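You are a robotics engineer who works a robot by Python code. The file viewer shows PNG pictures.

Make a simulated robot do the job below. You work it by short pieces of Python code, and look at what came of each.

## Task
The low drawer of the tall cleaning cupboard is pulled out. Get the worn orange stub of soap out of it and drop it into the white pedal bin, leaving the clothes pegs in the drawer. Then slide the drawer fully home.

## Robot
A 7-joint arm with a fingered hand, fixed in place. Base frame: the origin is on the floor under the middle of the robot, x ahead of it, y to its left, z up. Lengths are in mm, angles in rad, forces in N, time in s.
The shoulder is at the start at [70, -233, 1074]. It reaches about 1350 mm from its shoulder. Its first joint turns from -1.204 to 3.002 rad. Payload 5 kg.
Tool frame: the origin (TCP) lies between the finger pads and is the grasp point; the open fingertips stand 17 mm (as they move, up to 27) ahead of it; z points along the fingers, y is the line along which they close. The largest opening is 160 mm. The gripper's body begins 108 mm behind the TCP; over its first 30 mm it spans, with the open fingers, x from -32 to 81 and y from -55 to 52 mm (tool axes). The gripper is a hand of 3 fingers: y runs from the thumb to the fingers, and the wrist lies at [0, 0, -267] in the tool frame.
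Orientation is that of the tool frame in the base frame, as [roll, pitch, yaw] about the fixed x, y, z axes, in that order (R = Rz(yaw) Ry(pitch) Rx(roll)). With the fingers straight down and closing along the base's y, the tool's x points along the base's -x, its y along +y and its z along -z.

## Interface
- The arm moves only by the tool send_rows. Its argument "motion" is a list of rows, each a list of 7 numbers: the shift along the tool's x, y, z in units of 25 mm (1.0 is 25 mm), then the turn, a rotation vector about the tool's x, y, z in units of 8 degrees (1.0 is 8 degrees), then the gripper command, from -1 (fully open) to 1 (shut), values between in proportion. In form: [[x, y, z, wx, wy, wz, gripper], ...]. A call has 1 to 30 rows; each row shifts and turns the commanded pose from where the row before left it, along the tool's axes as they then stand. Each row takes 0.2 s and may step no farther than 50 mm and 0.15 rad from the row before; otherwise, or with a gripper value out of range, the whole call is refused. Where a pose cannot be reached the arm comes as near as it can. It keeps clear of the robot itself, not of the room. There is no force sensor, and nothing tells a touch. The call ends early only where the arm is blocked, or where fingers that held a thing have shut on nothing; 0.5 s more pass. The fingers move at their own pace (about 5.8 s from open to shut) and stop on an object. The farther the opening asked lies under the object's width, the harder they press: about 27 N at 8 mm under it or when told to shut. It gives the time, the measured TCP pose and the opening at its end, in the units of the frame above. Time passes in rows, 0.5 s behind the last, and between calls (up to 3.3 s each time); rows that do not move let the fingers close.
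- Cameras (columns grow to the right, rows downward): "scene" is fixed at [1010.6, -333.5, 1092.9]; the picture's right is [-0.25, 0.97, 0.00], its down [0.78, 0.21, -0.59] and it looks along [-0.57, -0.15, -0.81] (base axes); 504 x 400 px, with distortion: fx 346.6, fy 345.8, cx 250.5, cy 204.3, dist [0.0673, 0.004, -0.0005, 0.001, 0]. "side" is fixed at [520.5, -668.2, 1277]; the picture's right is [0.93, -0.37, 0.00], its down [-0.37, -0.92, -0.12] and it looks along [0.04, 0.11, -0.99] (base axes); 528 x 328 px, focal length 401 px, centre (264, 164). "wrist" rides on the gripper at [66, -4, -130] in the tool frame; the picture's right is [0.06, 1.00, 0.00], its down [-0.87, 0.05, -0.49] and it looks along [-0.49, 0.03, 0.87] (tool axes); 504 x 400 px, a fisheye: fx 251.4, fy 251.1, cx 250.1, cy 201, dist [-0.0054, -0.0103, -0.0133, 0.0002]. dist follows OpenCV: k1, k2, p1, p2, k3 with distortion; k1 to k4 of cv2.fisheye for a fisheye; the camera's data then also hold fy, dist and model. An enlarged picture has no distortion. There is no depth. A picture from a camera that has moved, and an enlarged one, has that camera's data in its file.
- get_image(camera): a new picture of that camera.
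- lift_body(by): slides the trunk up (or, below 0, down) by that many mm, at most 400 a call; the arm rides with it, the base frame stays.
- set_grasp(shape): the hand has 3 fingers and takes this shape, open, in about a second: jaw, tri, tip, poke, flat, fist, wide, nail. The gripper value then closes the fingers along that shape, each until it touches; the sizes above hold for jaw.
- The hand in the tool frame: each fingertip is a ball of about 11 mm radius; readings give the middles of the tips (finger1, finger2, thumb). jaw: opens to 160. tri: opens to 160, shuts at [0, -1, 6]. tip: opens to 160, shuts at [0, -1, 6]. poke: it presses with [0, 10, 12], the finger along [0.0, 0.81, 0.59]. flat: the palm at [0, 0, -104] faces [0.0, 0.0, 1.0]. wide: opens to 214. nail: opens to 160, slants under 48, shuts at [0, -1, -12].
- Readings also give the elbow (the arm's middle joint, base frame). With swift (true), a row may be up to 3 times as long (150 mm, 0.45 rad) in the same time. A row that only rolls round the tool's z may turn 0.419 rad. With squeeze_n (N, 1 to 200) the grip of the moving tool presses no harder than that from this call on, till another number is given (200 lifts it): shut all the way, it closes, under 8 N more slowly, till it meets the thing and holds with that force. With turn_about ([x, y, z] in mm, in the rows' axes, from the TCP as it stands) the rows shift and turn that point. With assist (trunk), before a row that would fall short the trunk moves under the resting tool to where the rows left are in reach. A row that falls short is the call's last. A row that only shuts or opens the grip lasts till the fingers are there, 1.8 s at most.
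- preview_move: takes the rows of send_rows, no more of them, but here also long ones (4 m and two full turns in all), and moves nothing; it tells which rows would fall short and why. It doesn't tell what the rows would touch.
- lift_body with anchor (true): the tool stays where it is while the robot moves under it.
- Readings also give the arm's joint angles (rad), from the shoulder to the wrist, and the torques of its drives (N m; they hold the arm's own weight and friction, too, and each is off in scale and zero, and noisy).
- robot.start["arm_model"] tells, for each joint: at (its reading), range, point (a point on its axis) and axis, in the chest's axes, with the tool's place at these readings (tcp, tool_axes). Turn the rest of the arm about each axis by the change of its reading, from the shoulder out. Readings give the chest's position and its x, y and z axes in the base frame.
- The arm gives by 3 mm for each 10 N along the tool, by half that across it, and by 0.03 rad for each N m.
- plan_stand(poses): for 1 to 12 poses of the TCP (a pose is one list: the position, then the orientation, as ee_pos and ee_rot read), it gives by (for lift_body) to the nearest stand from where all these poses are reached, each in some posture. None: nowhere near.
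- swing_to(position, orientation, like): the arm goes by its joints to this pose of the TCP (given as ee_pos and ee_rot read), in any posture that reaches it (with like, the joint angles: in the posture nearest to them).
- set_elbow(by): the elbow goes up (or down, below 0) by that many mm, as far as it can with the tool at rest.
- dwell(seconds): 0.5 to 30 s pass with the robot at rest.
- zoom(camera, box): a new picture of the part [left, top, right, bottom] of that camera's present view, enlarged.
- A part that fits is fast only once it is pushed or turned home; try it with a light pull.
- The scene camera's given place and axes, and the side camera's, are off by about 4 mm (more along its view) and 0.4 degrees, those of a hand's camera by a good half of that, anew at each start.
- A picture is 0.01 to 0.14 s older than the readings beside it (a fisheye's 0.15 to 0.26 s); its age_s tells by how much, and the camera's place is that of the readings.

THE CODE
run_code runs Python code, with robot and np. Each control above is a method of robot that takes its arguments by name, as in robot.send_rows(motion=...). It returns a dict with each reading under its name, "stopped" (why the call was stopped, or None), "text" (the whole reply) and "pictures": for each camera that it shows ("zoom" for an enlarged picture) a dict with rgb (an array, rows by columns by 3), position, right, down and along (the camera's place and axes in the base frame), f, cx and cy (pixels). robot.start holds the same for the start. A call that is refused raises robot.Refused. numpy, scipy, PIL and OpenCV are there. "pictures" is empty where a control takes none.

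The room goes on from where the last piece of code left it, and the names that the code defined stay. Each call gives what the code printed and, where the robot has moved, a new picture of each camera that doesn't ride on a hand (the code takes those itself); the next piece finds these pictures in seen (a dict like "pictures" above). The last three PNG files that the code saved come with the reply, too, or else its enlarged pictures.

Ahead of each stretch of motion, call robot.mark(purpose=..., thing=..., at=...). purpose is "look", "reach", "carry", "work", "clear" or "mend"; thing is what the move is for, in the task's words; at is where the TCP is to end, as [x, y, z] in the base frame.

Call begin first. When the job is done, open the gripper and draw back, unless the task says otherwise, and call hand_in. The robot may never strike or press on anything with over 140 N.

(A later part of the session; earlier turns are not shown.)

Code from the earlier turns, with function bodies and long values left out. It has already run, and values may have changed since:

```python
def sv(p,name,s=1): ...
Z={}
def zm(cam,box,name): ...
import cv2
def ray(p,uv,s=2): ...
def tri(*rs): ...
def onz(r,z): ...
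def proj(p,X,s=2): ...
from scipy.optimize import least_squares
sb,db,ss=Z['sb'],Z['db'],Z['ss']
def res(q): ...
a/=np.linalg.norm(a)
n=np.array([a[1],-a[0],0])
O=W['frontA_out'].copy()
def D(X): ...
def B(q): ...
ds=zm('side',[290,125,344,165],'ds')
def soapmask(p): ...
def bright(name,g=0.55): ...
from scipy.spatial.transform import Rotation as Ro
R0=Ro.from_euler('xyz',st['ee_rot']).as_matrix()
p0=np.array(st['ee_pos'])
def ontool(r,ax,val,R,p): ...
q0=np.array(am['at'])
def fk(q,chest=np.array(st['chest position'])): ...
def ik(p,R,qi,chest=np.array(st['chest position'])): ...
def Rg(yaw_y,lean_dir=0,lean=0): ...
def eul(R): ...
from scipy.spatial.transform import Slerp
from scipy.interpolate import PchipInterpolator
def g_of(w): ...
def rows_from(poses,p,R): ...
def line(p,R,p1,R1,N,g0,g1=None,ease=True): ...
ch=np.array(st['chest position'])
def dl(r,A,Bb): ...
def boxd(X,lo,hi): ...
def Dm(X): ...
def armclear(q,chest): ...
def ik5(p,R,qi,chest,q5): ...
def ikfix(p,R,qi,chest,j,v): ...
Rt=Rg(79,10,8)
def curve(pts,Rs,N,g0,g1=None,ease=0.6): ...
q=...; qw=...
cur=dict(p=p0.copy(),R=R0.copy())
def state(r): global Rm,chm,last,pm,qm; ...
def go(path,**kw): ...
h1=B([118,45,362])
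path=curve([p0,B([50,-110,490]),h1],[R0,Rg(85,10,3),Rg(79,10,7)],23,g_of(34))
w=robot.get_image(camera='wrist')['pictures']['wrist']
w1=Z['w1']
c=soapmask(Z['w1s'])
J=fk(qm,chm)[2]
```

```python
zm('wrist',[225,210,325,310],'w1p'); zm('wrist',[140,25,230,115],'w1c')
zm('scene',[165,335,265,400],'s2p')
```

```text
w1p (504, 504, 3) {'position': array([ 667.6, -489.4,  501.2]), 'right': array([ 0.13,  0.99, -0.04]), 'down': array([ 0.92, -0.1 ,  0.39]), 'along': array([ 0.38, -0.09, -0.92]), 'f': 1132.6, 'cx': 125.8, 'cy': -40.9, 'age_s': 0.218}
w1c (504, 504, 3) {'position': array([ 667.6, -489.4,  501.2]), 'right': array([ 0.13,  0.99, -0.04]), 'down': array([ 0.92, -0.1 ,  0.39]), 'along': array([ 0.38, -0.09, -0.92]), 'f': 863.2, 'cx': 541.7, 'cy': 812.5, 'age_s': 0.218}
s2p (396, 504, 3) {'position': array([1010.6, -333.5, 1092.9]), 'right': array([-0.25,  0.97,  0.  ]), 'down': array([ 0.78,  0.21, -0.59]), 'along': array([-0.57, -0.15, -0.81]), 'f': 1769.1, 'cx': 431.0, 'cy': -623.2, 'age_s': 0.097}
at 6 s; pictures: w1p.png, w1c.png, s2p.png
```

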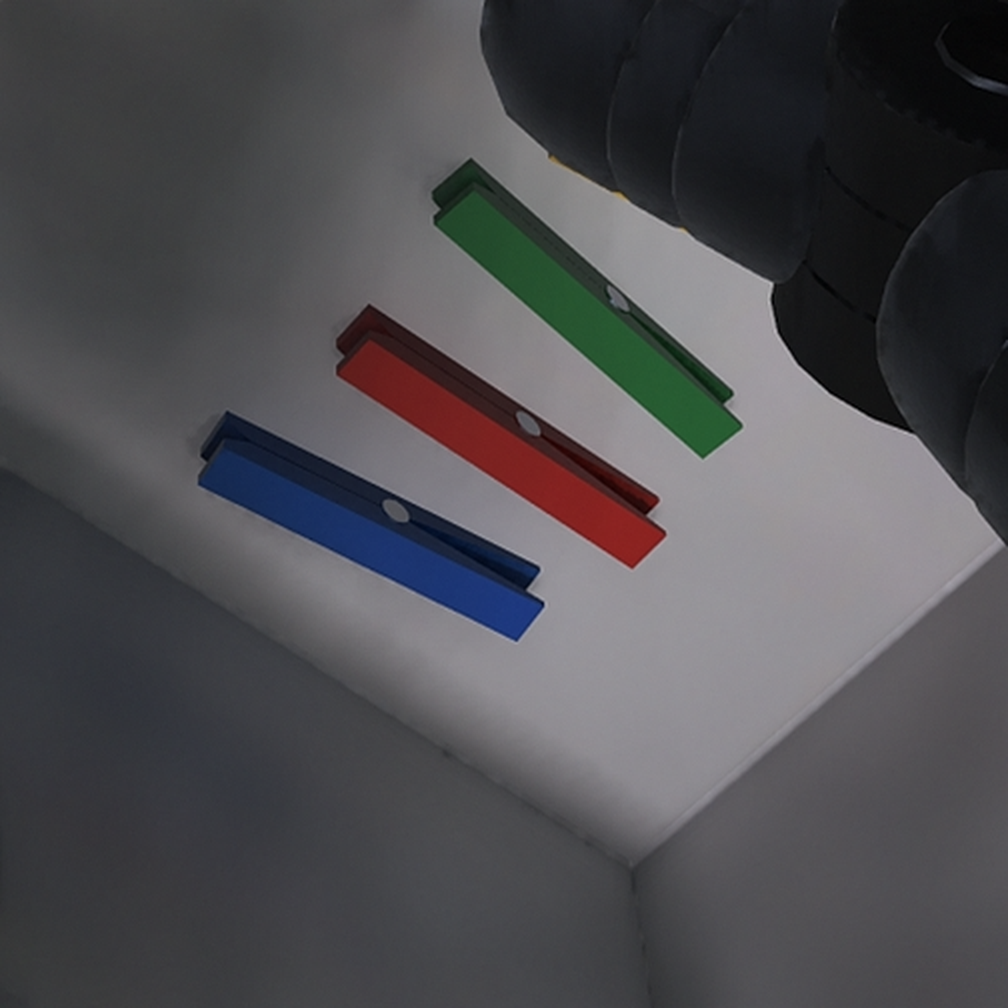

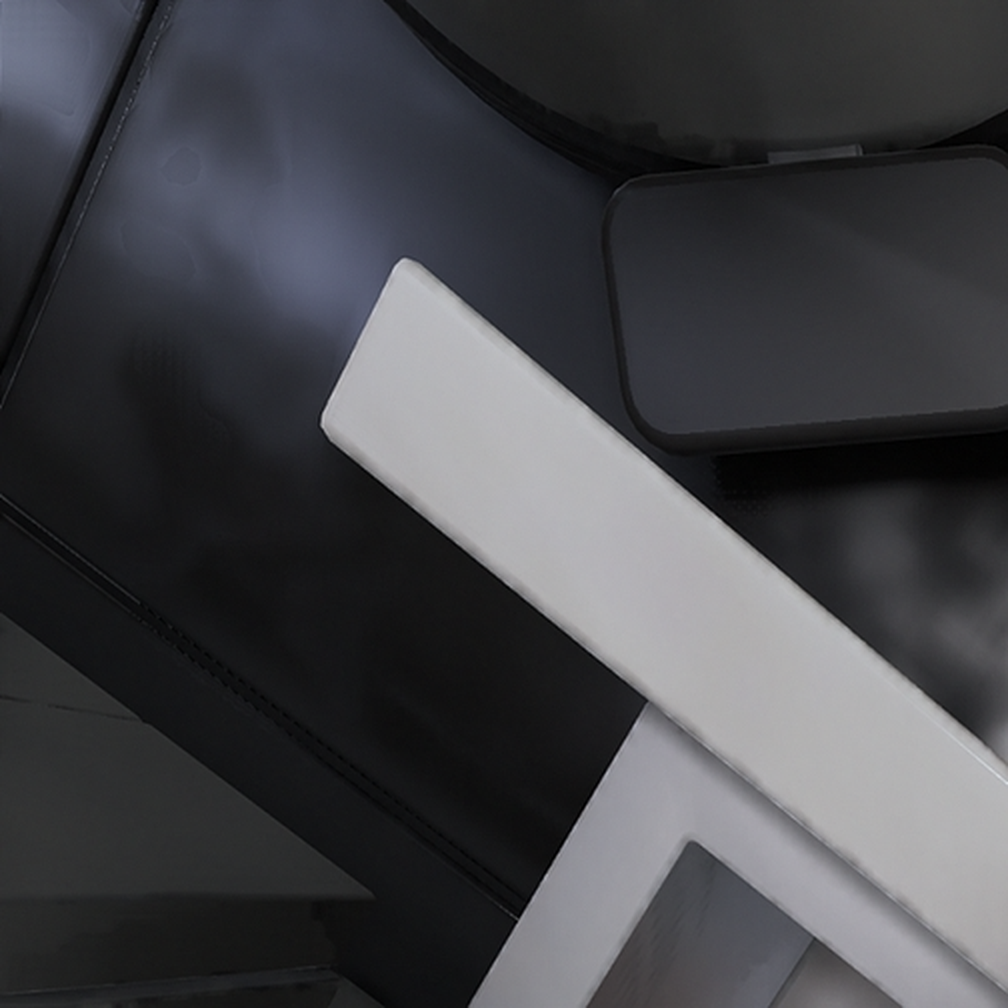

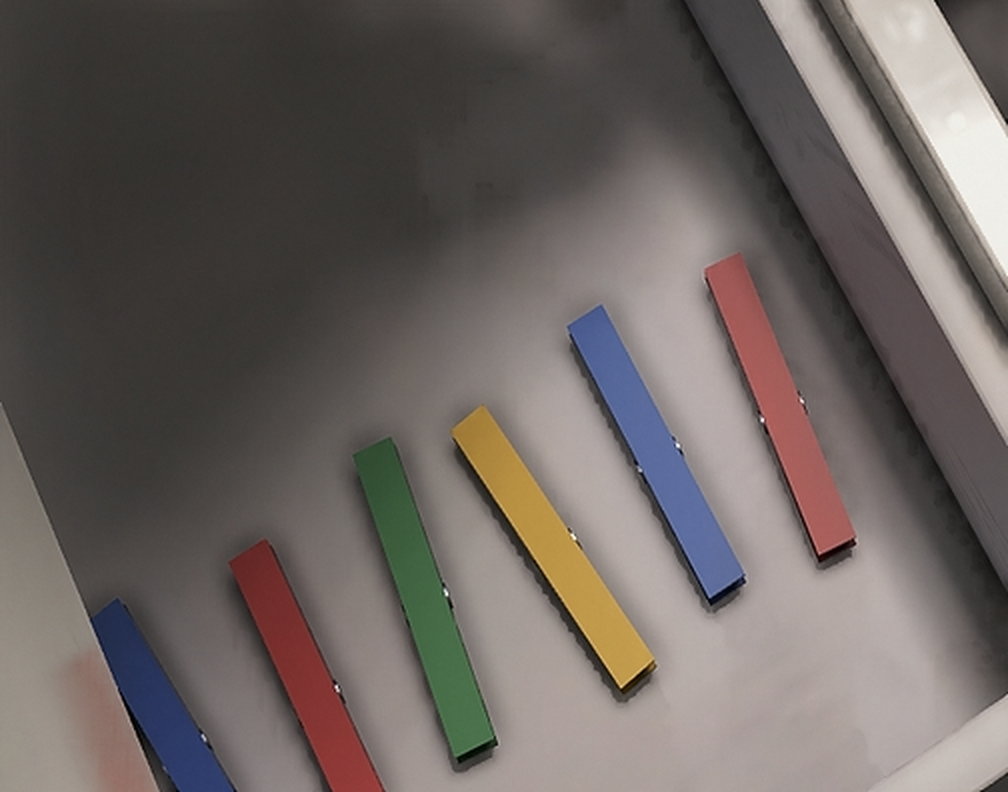

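```python
def cen(p):
    c=soapmask(p); X=np.array([onz(ray(p,uv,1),145) for uv in c]); m=cv2.moments(X[:,:2].astype(np.float32)); 
    return tuple(proj(p,[m['m10']/m['m00'],m['m01']/m['m00'],145])[0])
camof={'sd':0,'ss':0,'s2p':0,'s2h':0,'sd2':0,'sb':0,'dd':1,'ds':1,'db':1,'wd':2,'w1':3,'w1z':3,'w1s':3,'w1p':3,'w1c':3}
obs={
'fAo':dict(sd=(444,38),dd=(251,552),wd=(407,261),w1c=(404,253)),
'fAi':dict(sd=(417,50),dd=(271,560),wd=(385,279),w1c=(317,429)),
'fBo':dict(dd=(475,33),wd=(903,684)),
'fBi':dict(dd=(495,42),wd=(883,696)),
'soap':dict(ss=cen(ss),ds=cen(ds),w1s=cen(Z['w1s'])),
'bA':dict(sd=(437,151),ds=(151,356),w1z=(346,214)),
'bB':dict(sd=(769,747),dd=(482,118)),
'g1':dict(s2p=(391,437),w1p=(477,190)),'g2':dict(s2p=(353,455),w1p=(437,224)),
'g3':dict(s2p=(496,740),w1p=(743,427)),'g4':dict(s2p=(457,758),w1p=(704,459)),
'r1':dict(s2p=(267,540),w1p=(372,339)),'r2':dict(s2p=(230,563),w1p=(338,376)),
'b1':dict(s2p=(120,598),w1p=(225,446)),
'gs':dict(s2p=(447,594),w1p=(618,296),wd=(588,488)),
'rs':dict(s2p=(338,688),w1p=(527,422),wd=(560,513)),
'bs':dict(s2p=(206,738),w1p=(396,510),wd=(525,526)),
'rp':dict(sd=(639,711),dd=(460,262)),
'fc':dict(w1p=(634,866),wd=(577,613)),
'tile':dict(sd=(810,234),dd=(87,414),w1=(655,62)),
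}
names=list(obs)
def adj(name,cp):
    p=dict(Z[name]); k=camof[name]; c=cp[k]
    Rc=np.array([p['right'],p['down'],p['along']]).T
    if k>=2: c=c+cp[-1]
    p['position']=p['position']+Rc@c[:3]; Rn=Rc@Ro.from_rotvec(c[3:]).as_matrix()
    p['right'],p['down'],p['along']=Rn.T; return p
sig=np.array([[2.5,2.5,4,.005,.005,.005]]*2+[[.7,.7,.7,.002,.002,.002]]*2+[[1.5,1.5,2,.003,.003,.003]])
def f(x):
    cp=x[:30].reshape(5,6)*sig; X=x[30:].reshape(-1,3); r=list(x[:30]); A={k:adj(k,cp) for k in camof}
    for i,nm in enumerate(names):
        for c,uv in obs[nm].items(): r+=list((proj(A[c],X[i])[0]-uv)/1.3)
    r.append(X[names.index('tile')][2]/2)
    r.append((X[0][2]-X[2][2])/.7); r.append((X[5][2]-X[6][2])/.7)
    return np.array(r)
x0=np.r_[np.zeros(30),np.concatenate([tri(*[ray(Z[c],uv) for c,uv in obs[k].items()])[0] for k in names])]
s=least_squares(f,x0); print('rms',np.sqrt(np.mean(s.fun**2)),np.abs(s.fun).max()); cp=s.x[:30].reshape(5,6)*sig; print(s.x[:30].reshape(5,6))
XB=dict(zip(names,s.x[30:].reshape(-1,3)))
for k in names: print(k,XB[k],D(XB[k]))
A={k:adj(k,cp) for k in camof}
def onD(r,ax,val):
    o,d=r; o=D(o); d=np.array([d@a,d@n,d[2]]); return o+d*(val-o[ax])/d[ax]
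aw=D(XB['bA'])[0]
for c,uv in (('ss',(640,30)),('ss',(0,380)),('s2h',(513,458)),('s2h',(0,733)),('w1z',(452,303)),('w1z',(170,730))): print(c,onD(ray(A[c],uv),0,aw))
for uv in ((453,192),(684,286)): print(onD(ray(A['dd'],uv),0,D(XB['bB'])[0]))
# peg bottoms under their top corners
for k,uv in (('g1',(471,158)),('r1',(369,304)),('b1',(226,411))):
    o,d=ray(A['w1p'],uv); t=(XB[k][:2]-o[:2])@d[:2]/(d[:2]@d[:2]); print(k,o+t*d)
```

```text
rms 0.66391889909412 2.799579115313909
[[-0.08 -0.02 -1.32 -0.38  0.13 -0.01]
 [ 0.21  0.41 -0.61 -0.31  0.37 -0.03]
 [ 0.2   0.2   0.04 -0.12  0.72 -0.38]
 [-0.1  -0.59  0.59 -0.16 -0.87  0.1 ]
 [ 0.23 -0.83  1.82 -0.42 -0.22 -0.42]]
fAo [ 603.01 -554.9   296.84] [  0.68   1.08 296.84]
fAi [ 615.43 -567.38  296.85] [  0.64  18.69 296.85]
fBo [ 897.94 -261.38  296.8 ] [416.78   2.14 296.8 ]
fBi [ 908.51 -272.84  297.77] [416.15  17.72 297.77]
soap [ 735.12 -549.51  139.86] [ 97.9   90.7  139.86]
bA [ 654.53 -546.13  266.14] [ 43.31  31.32 266.14]
bB [ 887.96 -312.3   266.26] [373.71  31.08 266.26]
g1 [ 873.49 -489.83  140.61] [237.94 146.36 140.61]
g2 [ 879.77 -497.61  140.6 ] [236.87 156.3  140.6 ]
g3 [ 929.71 -444.58  139.75] [309.69 154.13 139.75]
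g4 [ 935.68 -452.24  140.55] [308.49 163.77 140.55]
r1 [ 903.1  -511.79  140.4 ] [243.34 182.83 140.4 ]
r2 [ 910.23 -518.83  140.89] [243.41 192.84 140.89]
b1 [ 924.14 -541.98  140.47] [236.86 219.05 140.47]
gs [ 902.37 -465.91  134.34] [275.27 149.87 134.34]
rs [ 928.39 -484.89  134.86] [280.24 181.69 134.86]
bs [ 946.41 -511.82  134.68] [273.94 213.48 134.68]
rp [ 869.12 -376.47  138.35] [315.02  63.12 138.35]
fc [1063.24 -470.34  114.11] [385.88 266.78 114.11]
tile [ 534.86 -345.03    2.46] [ 100.92 -195.5     2.46]
ss [ 43.31  32.37 130.47]
ss [ 43.31 160.52 126.93]
s2h [ 43.31  31.77 126.47]
s2h [ 43.31 212.51 125.64]
w1z [ 43.31  50.67 125.87]
w1z [ 43.31 183.04 127.56]
[373.71  34.   127.93]
[373.71 242.34 128.53]
g1 [ 873.49 -490.24  128.69]
r1 [ 903.05 -512.29  128.54]
b1 [ 924.03 -542.49  129.32]
at 6 s; pictures: none, as the robot has not moved
```

```python
def Rgr(th,be,ga):
    R=Rg(45+th)
    ld=(np.sin(np.radians(th))*a+np.cos(np.radians(th))*n)*be+(np.cos(np.radians(th))*a-np.sin(np.radians(th))*n)*ga
    return Ro.from_rotvec(np.cross([0,0,1],np.radians(ld))).as_matrix()@R
def handpts(w):
    t=w/2+11; pip=59.5+(w-33)*0.2; pts={}
    ang=np.linspace(0,2*np.pi,16,endpoint=False)
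    def cyl(c,r,h): return np.array([[c[0]+s*h,c[1]+r*np.cos(u),c[2]+r*np.sin(u)] for s in(-1,1) for u in ang])
    pts['thumb']=np.vstack([cyl((0,-pip-1.5,-54),12,12),cyl((0,-t-11,-19),11,11)])
    pts['fing']=np.vstack([cyl((0,pip,-56),11.5,27),cyl((0,t+19,-17),10.5,26)])
    pts['body']=np.vstack([cyl((0,36,-125),20,27),cyl((0,-37,-125),20,18)])
    pts['cam']=np.array([[x,y,z] for x in(55,88) for y in(-17,10) for z in(-150,-120)],float)
    return pts,np.array([[15,t,6],[-15,t,6],[0,-t-1,4.8]])
WA,WN,ZT,ZF,ZP=43.3,31.3,272,128,303
def handclear(p,R,w):
    pts,tips=handpts(w); out={}
    for k,v in pts.items():
        Q=Dm(v@R.T+p)
        out[k]=round(float(min(boxd(Q,[WA-12,18,0],[WA,260,ZT]).min(),boxd(Q,[30,WN-13,0],[385,WN,ZT]).min(),boxd(Q,[0,0,0],[417,19,ZP]).min(),boxd(Q,[0,209,300],[417,400,2000]).min())),1)
    return out,(tips@R.T+p)[:,2]-ZF
SO=XB['soap'].copy()
def gpose(th,be,ga,dx,dy,h=12):
    R=Rgr(th,be,ga); p=SO-R@np.array([dx,-dy,6]); _,tips=handpts(28); p[2]+=ZF+h-(tips@R.T+p)[:,2].min(); return p,R
for prm in ((42,12,-2,2,2),(41,13,-1,2,2),(40,14,0,2,3),(42,15,-2,2,3),(39,12,0,3,3)):
    p,R=gpose(*prm); print(prm,D(p),handclear(p,R,28))
    for q3 in (-1.64,-2.0,-2.3):
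        s_=''
        for dz in (150,100,50,0):
            q,e=ikfix(p+B([0.1*dz,0.0*dz,dz])-O,R,qm,chm,2,q3); s_+=f' | {armclear(q,chm)[:2].round()} q4 {q[3]:.2f} el{fk(q,chm)[2][3][2]:.0f}'
        print('  ',q3,s_)
for q3 in (-1.64,-2.0,-2.3):
    q,e=ikfix(fk(qm,chm)[0],Rm,qm,chm,2,q3); print(q3,fk(q,chm)[2][3],armclear(q,chm))
```

```text
(42, 12, -2, 2, 2) [101.38  91.88 148.12] ({'thumb': 2.7, 'fing': 4.2, 'body': 17.9, 'cam': 11.2}, array([18.24, 12.  , 14.53]))
   -1.64  | [77. 56.] q4 0.92 el868 | [98. 57.] q4 0.79 el837 | [118.  59.] q4 0.61 el801 | [164.  66.] q4 0.18 el749
   -2.0  | [77. 73.] q4 0.98 el914 | [100.  75.] q4 0.86 el876 | [128.  78.] q4 0.70 el833 | [158.  80.] q4 0.43 el776
   -2.3  | [88. 80.] q4 1.04 el951 | [103.  80.] q4 0.92 el910 | [133.  80.] q4 0.78 el863 | [157.  80.] q4 0.57 el805
(41, 13, -1, 2, 2) [101.5   91.94 148.79] ({'thumb': 3.3, 'fing': 4.9, 'body': 20.5, 'cam': 14.2}, array([18.75, 12.  , 15.66]))
   -1.64  | [80. 54.] q4 0.90 el867 | [104.  55.] q4 0.76 el835 | [126.  58.] q4 0.57 el798 | [168.  67.] q4 0.18 el749
   -2.0  | [82. 72.] q4 0.96 el911 | [105.  74.] q4 0.84 el873 | [135.  77.] q4 0.67 el830 | [170.  79.] q4 0.35 el766
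   -2.3  | [93. 79.] q4 1.02 el949 | [108.  79.] q4 0.90 el907 | [139.  79.] q4 0.75 el859 | [165.  79.] q4 0.53 el798
(40, 14, 0, 2, 3) [102.38  91.37 149.45] ({'thumb': 4.8, 'fing': 5.1, 'body': 23.6, 'cam': 18.1}, array([19.26, 12.  , 16.79]))
   -1.64  | [85. 53.] q4 0.88 el865 | [111.  54.] q4 0.73 el832 | [135.  56.] q4 0.53 el795 | [172.  68.] q4 0.18 el750
   -2.0  | [88. 71.] q4 0.94 el909 | [111.  73.] q4 0.81 el870 | [144.  76.] q4 0.63 el825 | [175.  80.] q4 0.21 el750
   -2.3  | [99. 78.] q4 1.00 el946 | [115.  78.] q4 0.88 el903 | [146.  78.] q4 0.72 el854 | [175.  78.] q4 0.48 el790
(42, 15, -2, 2, 3) [102.32  91.42 148.81] ({'thumb': 5.5, 'fing': 6.0, 'body': 23.3, 'cam': 16.4}, array([19.76, 12.  , 15.28]))
   -1.64  | [85. 45.] q4 0.83 el862 | [114.  46.] q4 0.68 el829 | [144.  48.] q4 0.42 el789 | [168.  66.] q4 0.18 el751
   -2.0  | [88. 63.] q4 0.90 el905 | [114.  66.] q4 0.76 el865 | [149.  69.] q4 0.56 el817 | [171.  78.] q4 0.22 el751
   -2.3  | [99. 72.] q4 0.96 el942 | [116.  72.] q4 0.84 el898 | [151.  72.] q4 0.67 el846 | [174.  72.] q4 0.36 el770
(39, 12, 0, 3, 3) [102.86  92.06 148.99] ({'thumb': 3.3, 'fing': 5.1, 'body': 20.7, 'cam': 14.4}, array([18.24, 12.  , 16.29]))
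   -1.64  | [80. 59.] q4 0.93 el868 | [102.  61.] q4 0.80 el837 | [122.  63.] q4 0.62 el802 | [167.  68.] q4 0.21 el751
   -2.0  | [81. 77.] q4 0.99 el914 | [103.  79.] q4 0.87 el877 | [132.  82.] q4 0.71 el834 | [161.  83.] q4 0.45 el779
   -2.3  | [93. 83.] q4 1.04 el952 | [107.  83.] q4 0.93 el911 | [136.  83.] q4 0.79 el864 | [162.  83.] q4 0.58 el807
-1.64 [ 414.61 -651.4   918.18] [ 74.12 128.42 330.5 ]
-2.0 [ 446.47 -641.51  975.3 ] [ 79.7  140.92 384.38]
-2.3 [ 477.87 -619.93 1023.66] [ 90.58 150.33 420.52]
at 6 s; pictures: none, as the robot has not moved
```

```python
pg,Rgp=gpose(42,14,-1.5,2,3); print(D(pg),handclear(pg,Rgp,28))
Rmid=Rgr(40,11,0)
stages=[(B([140,92,335]),Rmid,0),(B([140,92,305]),Rmid,-30),(B([140,92,275]),Rmid,-60),(B([125,92,235]),Rgr(41,12.5,-.7),-60),(B([108,92,195]),Rgp,-60),(pg,Rgp,-60),(pg+[0,0,50]+a*8,Rgp,-60),(pg+[0,0,110]+a*30,Rmid,-60),(B([140,85,330]),Rgr(38,7,0),-60),(B([120,20,400]),Rgr(38,0,0),-60)]
for p,R,dz in stages:
    s_=''
    for q3 in (-1.7,-2.0,-2.3):
        c=chm+[0,0,dz]; q,e=ikfix(p+[0,0,7],R,qm,c,2,q3); s_+=f' | {armclear(q,c)[:2].round()} q4 {q[3]:.2f} q5 {q[4]:.2f}'
    print(D(p).round(),dz,handclear(p,R,32)[0],s_)
```

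```text
[102.29  91.32 148.8 ] ({'thumb': 5.2, 'fing': 4.7, 'body': 22.6, 'cam': 15.3}, array([19.26, 12.  , 15.47]))
[140.  92. 335.] 0 {'thumb': 53.2, 'fing': 49.5, 'body': 48.4, 'cam': 125.5}  | [73. 66.] q4 1.03 q5 -1.25 | [81. 81.] q4 1.07 q5 -1.11 | [95. 86.] q4 1.12 q5 -0.93
[140.  92. 305.] -30 {'thumb': 53.2, 'fing': 26.2, 'body': 48.4, 'cam': 125.5}  | [77. 66.] q4 1.03 q5 -1.25 | [81. 81.] q4 1.07 q5 -1.11 | [93. 86.] q4 1.12 q5 -0.93
[140.  92. 275.] -60 {'thumb': 53.2, 'fing': 18.2, 'body': 48.4, 'cam': 108.1}  | [88. 66.] q4 1.03 q5 -1.25 | [83. 81.] q4 1.07 q5 -1.11 | [93. 86.] q4 1.12 q5 -0.93
[125.  92. 235.] -60 {'thumb': 29.2, 'fing': 7.3, 'body': 44.7, 'cam': 71.8}  | [95. 60.] q4 0.92 q5 -1.23 | [98. 74.] q4 0.97 q5 -1.09 | [99. 81.] q4 1.02 q5 -0.91
[108.  92. 195.] -60 {'thumb': 10.3, 'fing': 4.9, 'body': 40.9, 'cam': 40.1}  | [102.  53.] q4 0.79 q5 -1.21 | [111.  69.] q4 0.85 q5 -1.08 | [116.  75.] q4 0.91 q5 -0.89
[102.  91. 149.] -60 {'thumb': 4.6, 'fing': 4.2, 'body': 22.6, 'cam': 15.3}  | [119.  56.] q4 0.63 q5 -1.18 | [127.  72.] q4 0.71 q5 -1.04 | [136.  76.] q4 0.79 q5 -0.85
[110.  91. 199.] -60 {'thumb': 12.6, 'fing': 4.2, 'body': 41.6, 'cam': 42.6}  | [102.  54.] q4 0.80 q5 -1.22 | [111.  69.] q4 0.86 q5 -1.08 | [115.  76.] q4 0.92 q5 -0.89
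[132.  91. 259.] -60 {'thumb': 47.1, 'fing': 7.6, 'body': 49.1, 'cam': 92.0}  | [91. 67.] q4 1.01 q5 -1.23 | [86. 81.] q4 1.05 q5 -1.09 | [92. 87.] q4 1.10 q5 -0.91
[140.  85. 330.] -60 {'thumb': 64.6, 'fing': 40.5, 'body': 62.8, 'cam': 142.2}  | [62. 87.] q4 1.24 q5 -1.24 | [65. 99.] q4 1.27 q5 -1.09 | [ 76. 104.] q4 1.31 q5 -0.92
[120.  20. 400.] -60 {'thumb': 106.2, 'fing': 103.5, 'body': 139.7, 'cam': 217.4}  | [ 85. 174.] q4 1.65 q5 -1.20 | [ 88. 181.] q4 1.66 q5 -1.07 | [ 94. 188.] q4 1.68 q5 -0.92
at 6 s; pictures: none, as the robot has not moved
```

```python
robot.mark(purpose='reach',thing='worn orange stub of soap',at=[float(x) for x in pg])
r=robot.set_elbow(by=90); state(r); print(pm-cur['p'])
```

```text
clock: 7.4
ee_pos: [717.3, -502.4, 365.0]
ee_rot: [-3.094, -0.112, 2.945]
width: 32.7
shape: jaw
fingertips: [[15.0, 27.6, 5.6], [-14.9, 26.4, 6.2], [-0.9, -29.1, 4.6]]
joint angles: [1.454, 0.838, -2.196, 1.407, -0.969, 0.07, 0.794]
joint torques: [36.11, 4.66, 12.12, -1.29, -0.34, 0.4, -0.22]
elbow: [465.4, -633.5, 1006.8]
trunk travel left (down, up): [-464.0, 476.0]
chest position: [4.9, -5.2, 1074.6]
chest axes: [[1.0, -0.0002, -0.0045], [0.0002, 1.0, 0.0049], [0.0045, -0.0049, 1.0]]
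stopped None D [118.62  44.79 365.  ] elbow D [-152.19  -40.67 1006.8 ] clear [ 86.15 149.81 408.48] fk err [-0.05  1.25  6.56]
[0.29 0.59 3.  ]
at 7 s; pictures: scene, side
```

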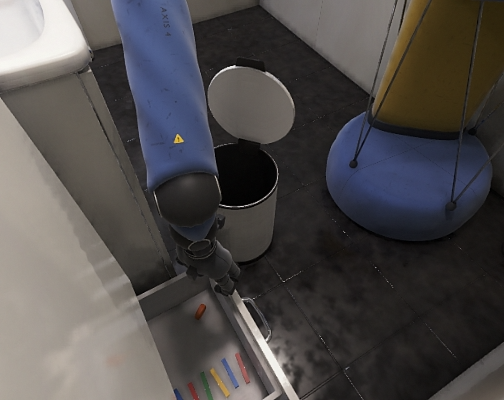

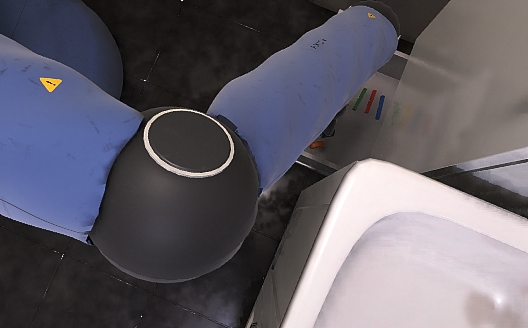

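```python
cur['p'],cur['R']=pm.copy(),Rm.copy()
p2=B([128,98,305])
path=curve([cur['p'],B([127,85,342]),p2],[cur['R'],Rgr(38,9,1),Rmid],7,g_of(34))
for pp,RR,g in path:
    q,e=ikfix(pp+[0,0,7],RR,qm,chm,2,-2.1); print(D(pp).round(),handclear(pp,RR,33)[0],armclear(q,chm).round())
r=go(path)
if armclear(qm,chm+[0,0,-50])[0]>70 and armclear(qm,chm+[0,0,-25])[0]>70:
    r=robot.lift_body(by=-50); cur['p']=cur['p']+[0,0,-50]; state(r); print(pm-cur['p'])
w=robot.get_image(camera='wrist')['pictures']['wrist']; sv(w,'wrist.png',2); Z['w2']=w
zm('wrist',[120,50,320,230],'w2z')
zm('scene',[120,200,290,370],'sd3'); bright('sd3',.7)
```

```text
[121.  53. 363.] {'thumb': 84.6, 'fing': 67.3, 'body': 99.2, 'cam': 179.8} [ 79. 135. 399.]
[123.  66. 358.] {'thumb': 86.3, 'fing': 62.8, 'body': 84.6, 'cam': 164.8} [ 76. 121. 400.]
[126.  78. 349.] {'thumb': 72.0, 'fing': 56.6, 'body': 69.8, 'cam': 149.1} [ 75. 107. 400.]
[127.  87. 339.] {'thumb': 61.3, 'fing': 49.9, 'body': 58.3, 'cam': 136.9} [ 75.  96. 394.]
[128.  93. 326.] {'thumb': 53.7, 'fing': 41.8, 'body': 50.0, 'cam': 127.9} [ 78.  88. 387.]
[128.  97. 314.] {'thumb': 49.0, 'fing': 35.1, 'body': 44.7, 'cam': 122.1} [ 82.  83. 379.]
[128.  98. 305.] {'thumb': 47.1, 'fing': 30.9, 'body': 42.4, 'cam': 119.5} [ 85.  80. 374.]
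clock: 9.3
ee_pos: [759.5, -532.9, 304.9]
ee_rot: [3.137, -0.194, 3.058]
width: 32.7
shape: jaw
fingertips: [[15.0, 27.6, 5.6], [-14.9, 26.4, 6.2], [-0.9, -29.1, 4.6]]
joint angles: [1.325, 0.709, -2.161, 1.045, -0.984, 0.271, 0.515]
joint torques: [39.29, 6.86, 10.5, -3.26, -0.28, 0.39, -0.13]
elbow: [497.1, -575.5, 942.9]
joints allow a turn about the tool's z of: [2.793, -3.665]
trunk travel left (down, up): [-464.0, 476.0]
chest position: [5.4, -6.1, 1072.4]
chest axes: [[1.0, -0.0001, -0.0048], [0.0001, 1.0, 0.005], [0.0048, -0.005, 1.0]]
stopped None D [126.88  96.2  304.9 ] elbow D [-88.76 -59.25 942.9 ] clear [ 85.32  81.01 380.98] fk err [ 2.14 -0.76  6.6 ]
err [-2.06  0.49 -0.1 ] [0.27 0.09 0.16]
clock: 10.5
ee_pos: [761.6, -532.3, 254.4]
ee_rot: [3.139, -0.192, 3.058]
width: 32.7
shape: jaw
fingertips: [[15.0, 27.6, 5.6], [-14.9, 26.4, 6.2], [-0.9, -29.1, 4.6]]
joint angles: [1.325, 0.705, -2.166, 1.042, -0.979, 0.274, 0.517]
joint torques: [39.14, 7.02, 9.72, -2.82, -0.32, 0.47, -0.26]
elbow: [495.8, -574.0, 893.7]
trunk travel left (down, up): [-414.0, 526.0]
chest position: [5.1, -4.4, 1023.9]
chest axes: [[1.0, 0.0, -0.0046], [0.0, 1.0, 0.0048], [0.0046, -0.0048, 1.0]]
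stopped None D [128.79  97.26 254.4 ] elbow D [-88.62 -61.23 893.7 ] clear [ 90.2   82.59 334.23] fk err [0.84 1.43 7.22]
[ 0.04  1.09 -0.6 ]
w2z (504, 504, 3) {'position': array([ 722.1, -533. ,  394.5]), 'right': array([0.02, 1.  , 0.01]), 'down': array([ 0.95, -0.03,  0.32]), 'along': array([ 0.32,  0.01, -0.95]), 'f': 501.7, 'cx': 338.4, 'cy': 416.4, 'age_s': 0.215}
sd3 (396, 504, 3) {'position': array([1010.6, -333.5, 1092.9]), 'right': array([-0.25,  0.97,  0.  ]), 'down': array([ 0.78,  0.21, -0.59]), 'along': array([-0.57, -0.15, -0.81]), 'f': 817.0, 'cx': 357.9, 'cy': 9.9, 'age_s': 0.094}
at 10 s; pictures: scene, side, wrist.png, w2z.png, sd3.png
```

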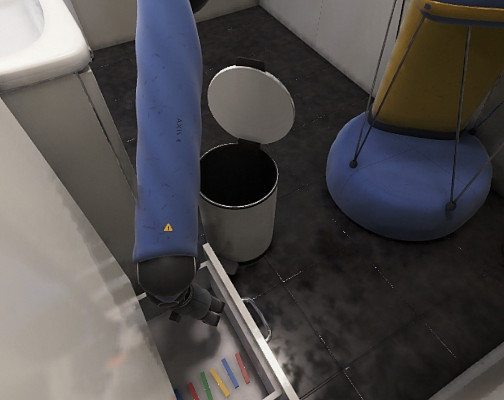

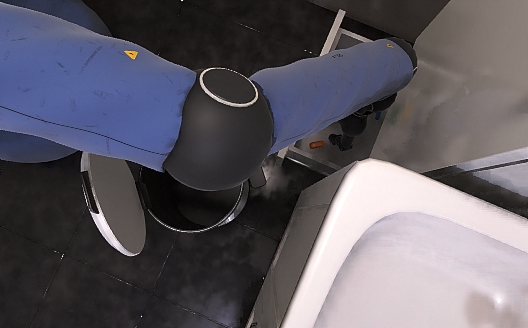

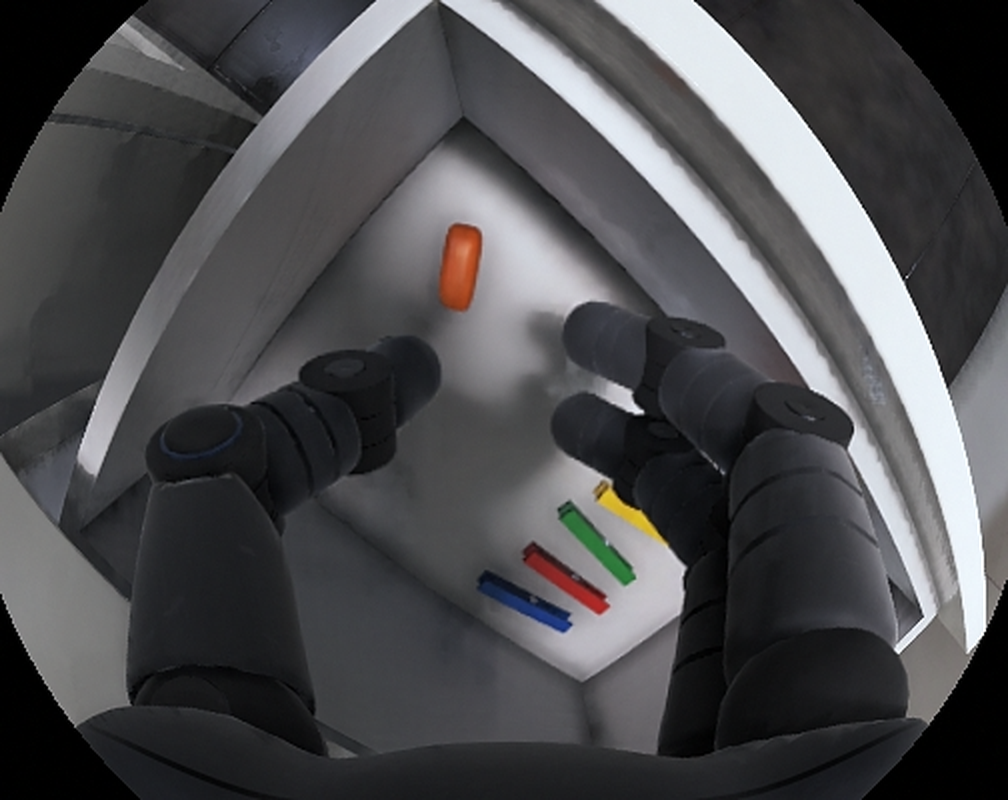

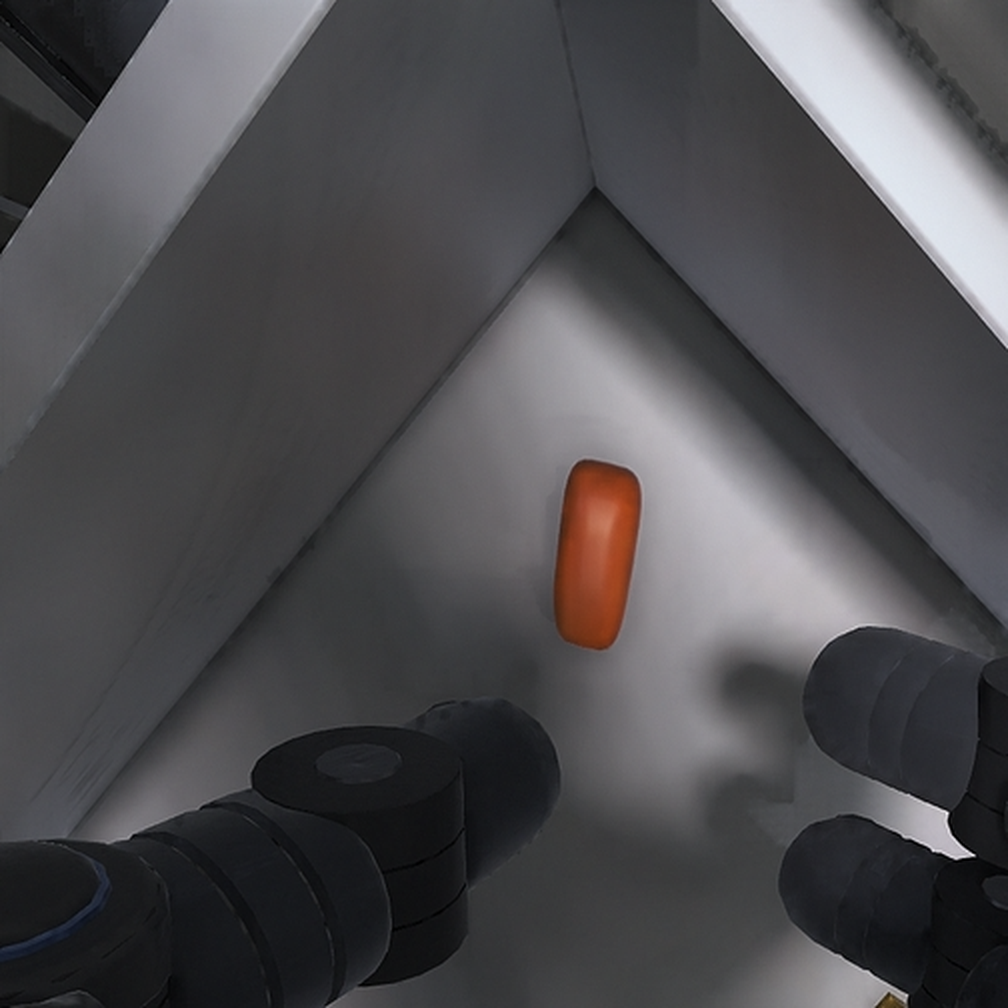

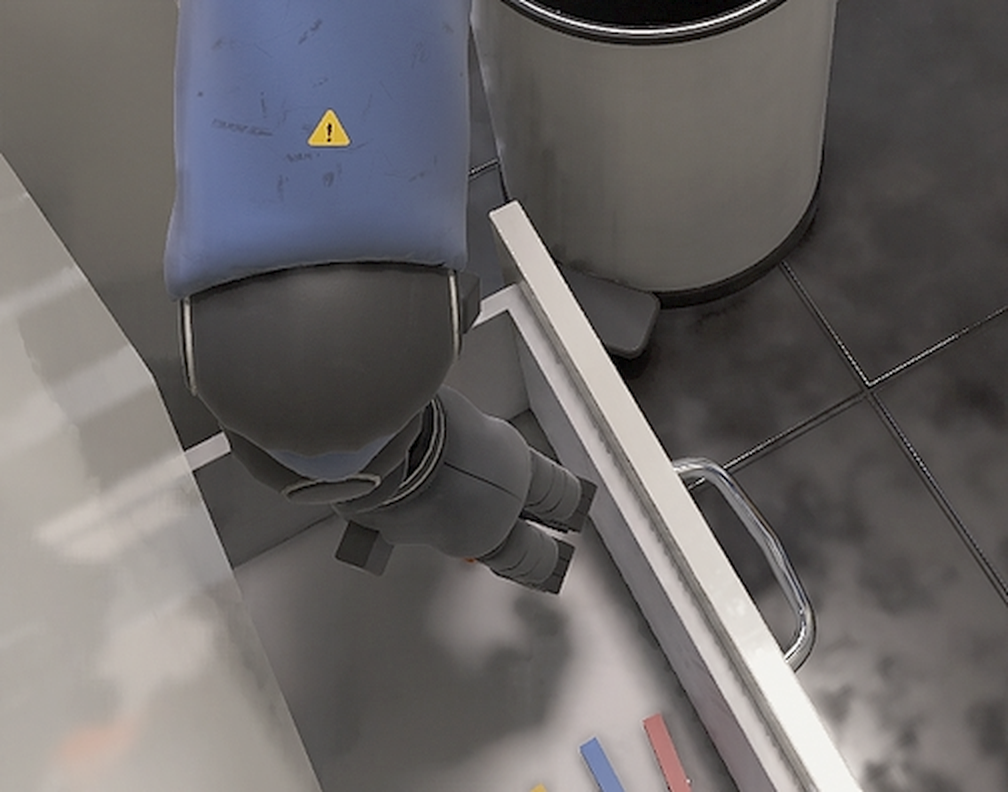

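```python
zm('wrist',[225,230,345,350],'w2p'); zm('wrist',[160,135,340,245],'w2t'); bright('w2t',.6)
zm('side',[290,90,410,170],'d3'); bright('d3',.6)
```

```text
w2p (504, 504, 3) {'position': array([ 722.1, -533. ,  394.5]), 'right': array([0.02, 1.  , 0.01]), 'down': array([ 0.95, -0.03,  0.32]), 'along': array([ 0.32,  0.01, -0.95]), 'f': 831.2, 'cx': 108.6, 'cy': -96.9, 'age_s': 0.215}
w2t (504, 504, 3) {'position': array([ 722.1, -533. ,  394.5]), 'right': array([0.02, 1.  , 0.01]), 'down': array([ 0.95, -0.03,  0.32]), 'along': array([ 0.32,  0.01, -0.95]), 'f': 656.0, 'cx': 252.0, 'cy': 283.4, 'age_s': 0.215}
d3 (328, 528, 3) {'position': array([ 520.5, -668.2, 1277. ]), 'right': array([ 0.93, -0.37,  0.  ]), 'down': array([-0.37, -0.92, -0.12]), 'along': array([ 0.04,  0.11, -0.99]), 'f': 1642.8, 'cx': -88.6, 'cy': 303.4, 'age_s': 0.113}
at 10 s; pictures: w2p.png, w2t.png, d3.png
```

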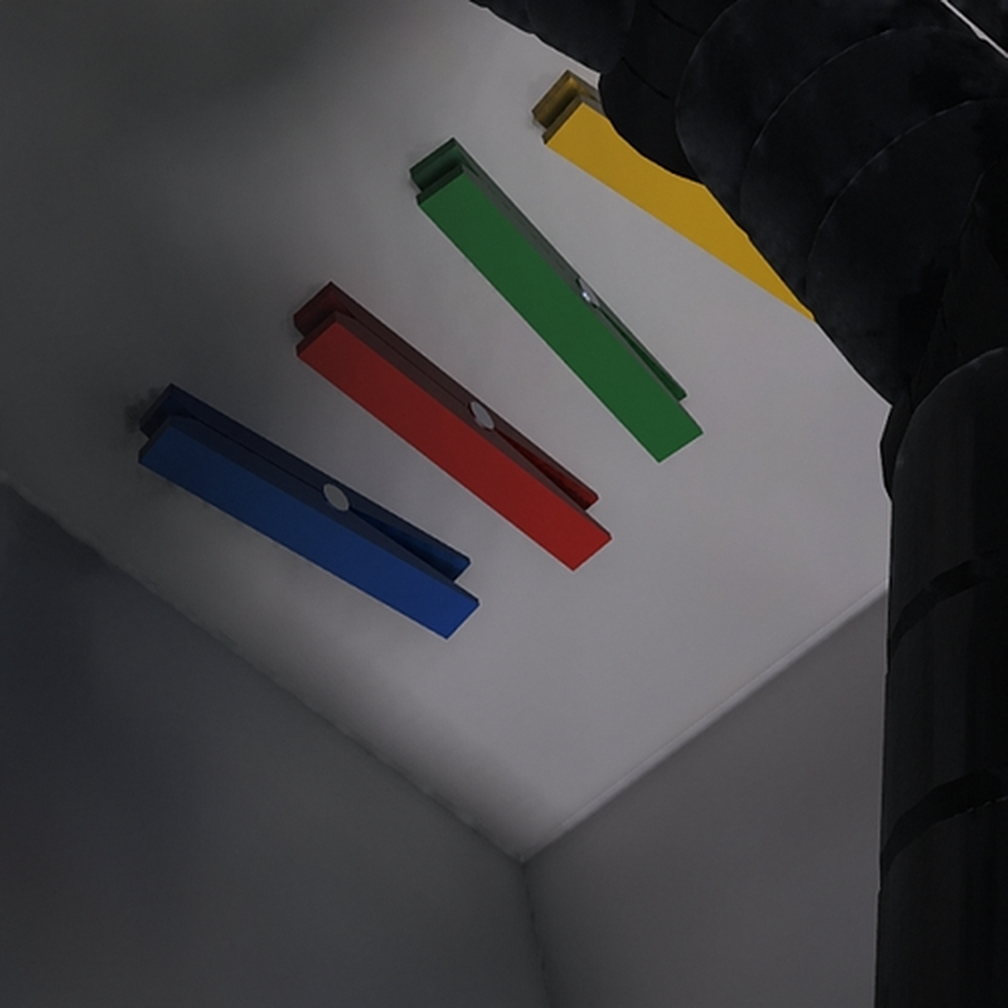

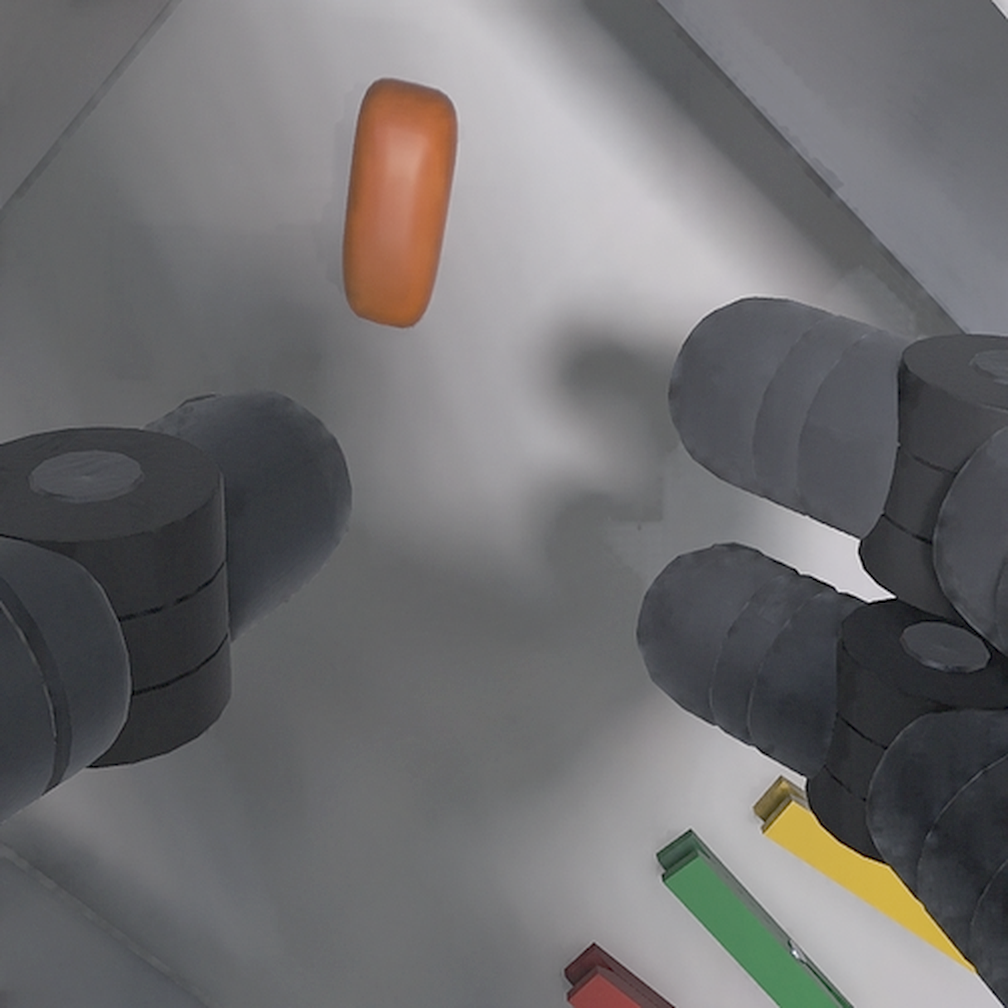

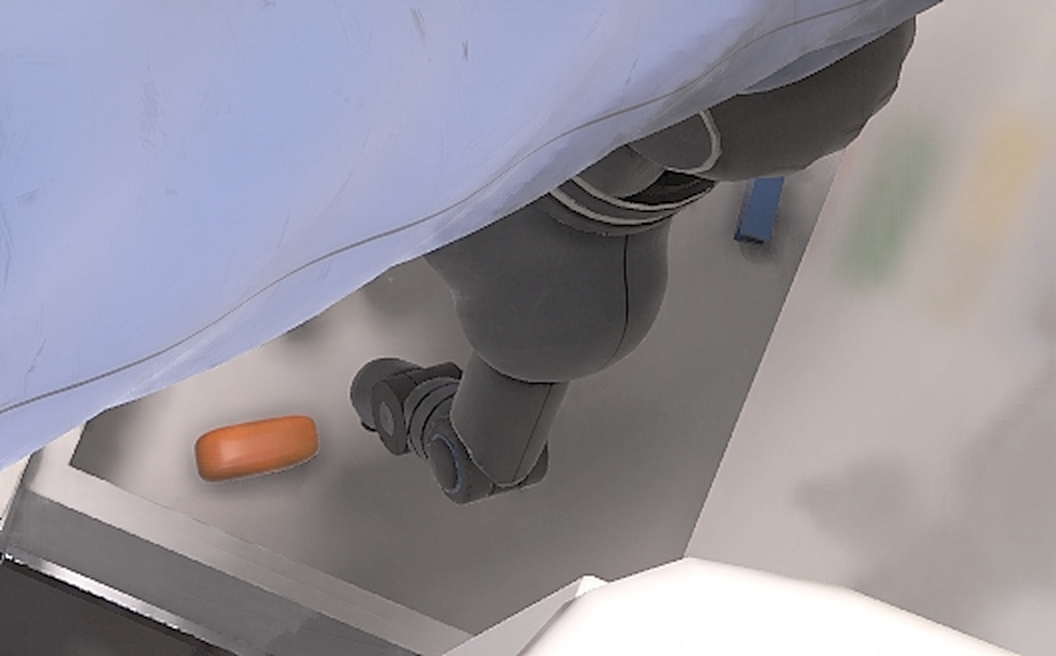

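```python
camof.update({'w2':4,'w2z':4,'w2p':4,'w2t':4,'d3':1})
for k,uv in dict(g1=(463,174),g2=(421,206),g3=(704,434),g4=(659,463),r1=(337,322),r2=(299,358),b1=(172,427),gs=(588,296),rs=(482,414),bs=(335,496)).items(): obs[k]['w2p']=uv
obs['fc']=dict(w1p=(634,866),w2p=(524,864))
obs['soap']['w2t']=cen(Z['w2t'])
obs['fl']=dict(w2z=(595,187),s2h=(513,458))
known=[('w2t',(255,490),pm+Rm@np.array(last['fingertips'][2]),5),('w2t',(765,395),pm+Rm@np.array(last['fingertips'][0]),5),('w2t',(723,628),pm+Rm@np.array(last['fingertips'][1]),5),('d3',(386,394),pm+Rm@np.array(last['fingertips'][2]),3)]
def adj(name,cp,mount=False):
    p=dict(Z[name]); k=camof[name]; c=cp[k]
    Rc=np.array([p['right'],p['down'],p['along']]).T
    if k>=2: c=cp[-1] if mount else c+cp[-1]
    p['position']=p['position']+Rc@c[:3]; Rn=Rc@Ro.from_rotvec(c[3:]).as_matrix()
    p['right'],p['down'],p['along']=Rn.T; return p
def bundle():
    global XB,A,cp
    names=list(obs); nc=max(camof.values())+2
    sig=np.array([[2.5,2.5,4,.005,.005,.005]]*2+[[.5,.5,.5,.0015,.0015,.0015]]*(nc-3)+[[1.5,1.5,2,.003,.003,.003]])
    def f(x):
        cp=x[:nc*6].reshape(nc,6)*sig; X=x[nc*6:].reshape(-1,3); r=list(x[:nc*6]); A={k:adj(k,cp) for k in camof}; XX=dict(zip(names,X))
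        for i,nm in enumerate(names):
            for c,uv in obs[nm].items(): r+=list((proj(A[c],X[i])[0]-uv)/1.3)
        for c,uv,Xk,sg in known: r+=list((proj(adj(c,cp,True),Xk)[0]-uv)/sg)
        r.append(XX['tile'][2]/2); r+=list((XX['fl']-XX['bA'])[:2]/.7)
        r.append((X[0][2]-X[2][2])/.7); r.append((X[5][2]-X[6][2])/.7); r.append((XX['fl']-XX['fc'])[2]/.7)
        return np.array(r)
    x0=np.r_[np.zeros(nc*6),np.concatenate([tri(*[ray(Z[c],uv) for c,uv in obs[k].items()])[0] for k in names])]
    s=least_squares(f,x0); print('rms',np.sqrt(np.mean(s.fun**2)),np.abs(s.fun).max()); cp=s.x[:nc*6].reshape(nc,6)*sig; print(s.x[:nc*6].reshape(nc,6))
    XB=dict(zip(names,s.x[nc*6:].reshape(-1,3))); A={k:adj(k,cp) for k in camof}
    for k in ('fAo','fAi','fBo','soap','bA','bB','g1','r1','gs','fl','fc','tile'): print(k,XB[k],D(XB[k]))
bundle()
for c,uv,Xk,sg in known: print(uv,proj(Z[c],Xk),proj(adj(c,cp,True),Xk))
for c in ('w2t','w1s','ss','ds'):
    print(c,cv2.minAreaRect(np.array([onz(ray(A[c],uv,1),XB['soap'][2]) for uv in soapmask(Z[c])])[:,:2].astype(np.float32)))
```

```text
rms 0.7202506140356564 2.7232992349047436
[[-0.07 -0.17 -1.73 -0.03  0.01 -0.1 ]
 [ 0.11  0.69 -1.12 -0.42  0.27 -0.22]
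 [ 0.3   0.31 -0.01 -0.38  0.99 -0.42]
 [-0.24  0.04  1.18 -0.39 -0.98  0.38]
 [ 0.16 -0.23 -0.42  0.16  0.11 -0.23]
 [-0.51 -1.71  1.12 -0.53 -0.16 -0.9 ]]
fAo [ 601.76 -555.95  297.62] [ -0.94   0.94 297.62]
fAi [ 614.21 -568.4   297.67] [ -0.94  18.55 297.67]
fBo [ 896.66 -261.86  297.53] [415.54   1.57 297.53]
soap [ 733.98 -550.37  140.76] [ 96.48  90.5  140.76]
bA [ 653.35 -547.07  267.16] [ 41.81  31.15 267.16]
bB [ 887.01 -312.72  267.19] [372.75  30.71 267.19]
g1 [ 872.58 -490.76  140.96] [236.63 146.37 140.96]
r1 [ 902.17 -512.58  140.85] [242.12 182.73 140.85]
gs [ 901.46 -466.63  135.39] [274.12 149.74 135.39]
fl [ 653.63 -547.27  128.53] [ 41.87  31.49 128.53]
fc [1048.14 -471.49  128.72] [374.39 256.9  128.72]
tile [ 533.08 -345.91    2.79] [  99.04 -196.13    2.79]
(255, 490) [[244.06 477.36]] [[247.68 496.19]]
(765, 395) [[760.14 371.4 ]] [[772.41 390.72]]
(723, 628) [[710.51 601.52]] [[720.28 622.03]]
(386, 394) [[395.81 403.89]] [[388.21 393.06]]
w2t ((734.4401245117188, -550.3406372070312), (18.048730850219727, 42.887489318847656), 79.63546752929688)
w1s ((734.5122680664062, -550.5233154296875), (18.055219650268555, 43.12321472167969), 79.95430755615234)
ss ((734.2815551757812, -550.2352294921875), (19.905338287353516, 44.281005859375), 79.36673736572266)
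ds ((734.1498413085938, -550.5025024414062), (18.534496307373047, 43.53044509887695), 78.65140533447266)
at 10 s; pictures: none, as the robot has not moved
```

```python
SO=np.array([734.3,-550.4,140.8]); WA,WN,ZT,ZF,ZP=41.9,31.3,268,128.6,299
pg,Rgp=gpose(41,13.5,-1,1.5,2,12.2); print(pg,D(pg),handclear(pg,Rgp,29))
p3=pg+[0,0,30]+a*2+n*2
path=curve([cur['p'],B([108,96,210]),p3],[cur['R'],Rgp,Rgp],8,g_of(30))
for pp,RR,g in path:
    q,e=ikfix(pp+[0,0,7],RR,qm,chm,2,-2.1); print(D(pp).round(),handclear(pp,RR,30)[0],armclear(q,chm).round())
robot.mark(purpose='reach',thing='worn orange stub of soap',at=[float(x) for x in pg])
r=go(path)
w=robot.get_image(camera='wrist')['pictures']['wrist']; sv(w,'wrist.png',2); Z['w3']=w
zm('wrist',[170,110,330,250],'w3t'); bright('w3t',.6)
zm('side',[280,100,380,180],'d4'); bright('d4',.6)
camof['w3t']=4; p_=adj('w3t',cp,True); del camof['w3t']
print(cv2.minAreaRect(np.array([onz(ray(p_,uv,1),SO[2]) for uv in soapmask(p_)])[:,:2].astype(np.float32)))
```

```text
[ 737.29 -548.71  149.7 ] [100.    91.66 149.7 ] ({'thumb': 3.4, 'fing': 4.9, 'body': 21.1, 'cam': 19.5}, array([19.21, 12.21, 15.98]))
[125.  98. 250.] {'thumb': 40.2, 'fing': 13.8, 'body': 41.8, 'cam': 89.1} [ 90.  79. 324.]
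[120.  98. 241.] {'thumb': 31.1, 'fing': 13.6, 'body': 41.0, 'cam': 81.8} [ 93.  77. 319.]
[115.  97. 231.] {'thumb': 21.3, 'fing': 13.2, 'body': 40.1, 'cam': 72.8} [ 97.  76. 313.]
[111.  96. 219.] {'thumb': 13.7, 'fing': 11.1, 'body': 39.2, 'cam': 63.0} [105.  74. 305.]
[107.  96. 206.] {'thumb': 10.3, 'fing': 8.9, 'body': 38.9, 'cam': 53.0} [112.  73. 298.]
[104.  95. 195.] {'thumb': 7.7, 'fing': 8.1, 'body': 39.7, 'cam': 43.3} [114.  74. 291.]
[103.  94. 186.] {'thumb': 6.1, 'fing': 7.3, 'body': 39.0, 'cam': 36.0} [117.  75. 286.]
[102.  94. 180.] {'thumb': 5.3, 'fing': 6.8, 'body': 34.2, 'cam': 31.8} [119.  76. 283.]
clock: 12.6
ee_pos: [738.6, -549.2, 178.5]
ee_rot: [3.122, -0.238, 3.071]
width: 30.6
shape: jaw
fingertips: [[15.0, 25.4, 6.5], [-14.6, 26.4, 5.3], [-0.6, -27.1, 4.9]]
joint angles: [1.194, 0.627, -2.175, 0.836, -0.939, 0.372, 0.429]
joint torques: [39.96, 9.9, 7.86, -4.47, -0.37, 0.39, -0.2]
elbow: [502.2, -538.5, 832.9]
joints allow a turn about the tool's z of: [2.967, -3.665]
trunk travel left (down, up): [-414.0, 526.0]
chest position: [5.2, -4.4, 1023.8]
chest axes: [[1.0, 0.0, -0.0048], [0.0, 1.0, 0.0048], [0.0048, -0.0048, 1.0]]
stopped None D [100.58  92.94 178.5 ] elbow D [-58.99 -81.81 832.9 ] clear [122.15  77.43 289.32] fk err [1.39 1.75 5.98]
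err [-1.52 -0.5  -1.2 ] [ 0.11  0.13 -0.19]
w3t (504, 504, 3) {'position': array([ 704.6, -552.9,  317.8]), 'right': array([0.01, 1.  , 0.03]), 'down': array([ 0.96, -0.02,  0.27]), 'along': array([ 0.27,  0.03, -0.96]), 'f': 727.6, 'cx': 252.2, 'cy': 320.7, 'age_s': 0.218}
d4 (328, 528, 3) {'position': array([ 520.5, -668.2, 1277. ]), 'right': array([ 0.93, -0.37,  0.  ]), 'down': array([-0.37, -0.92, -0.12]), 'along': array([ 0.04,  0.11, -0.99]), 'f': 1642.8, 'cx': -6.6, 'cy': 262.4, 'age_s': 0.083}
((732.5757446289062, -550.2088012695312), (17.088245391845703, 42.074256896972656), 80.57809448242188)
at 13 s; pictures: scene, side, wrist.png, w3t.png, d4.png
```

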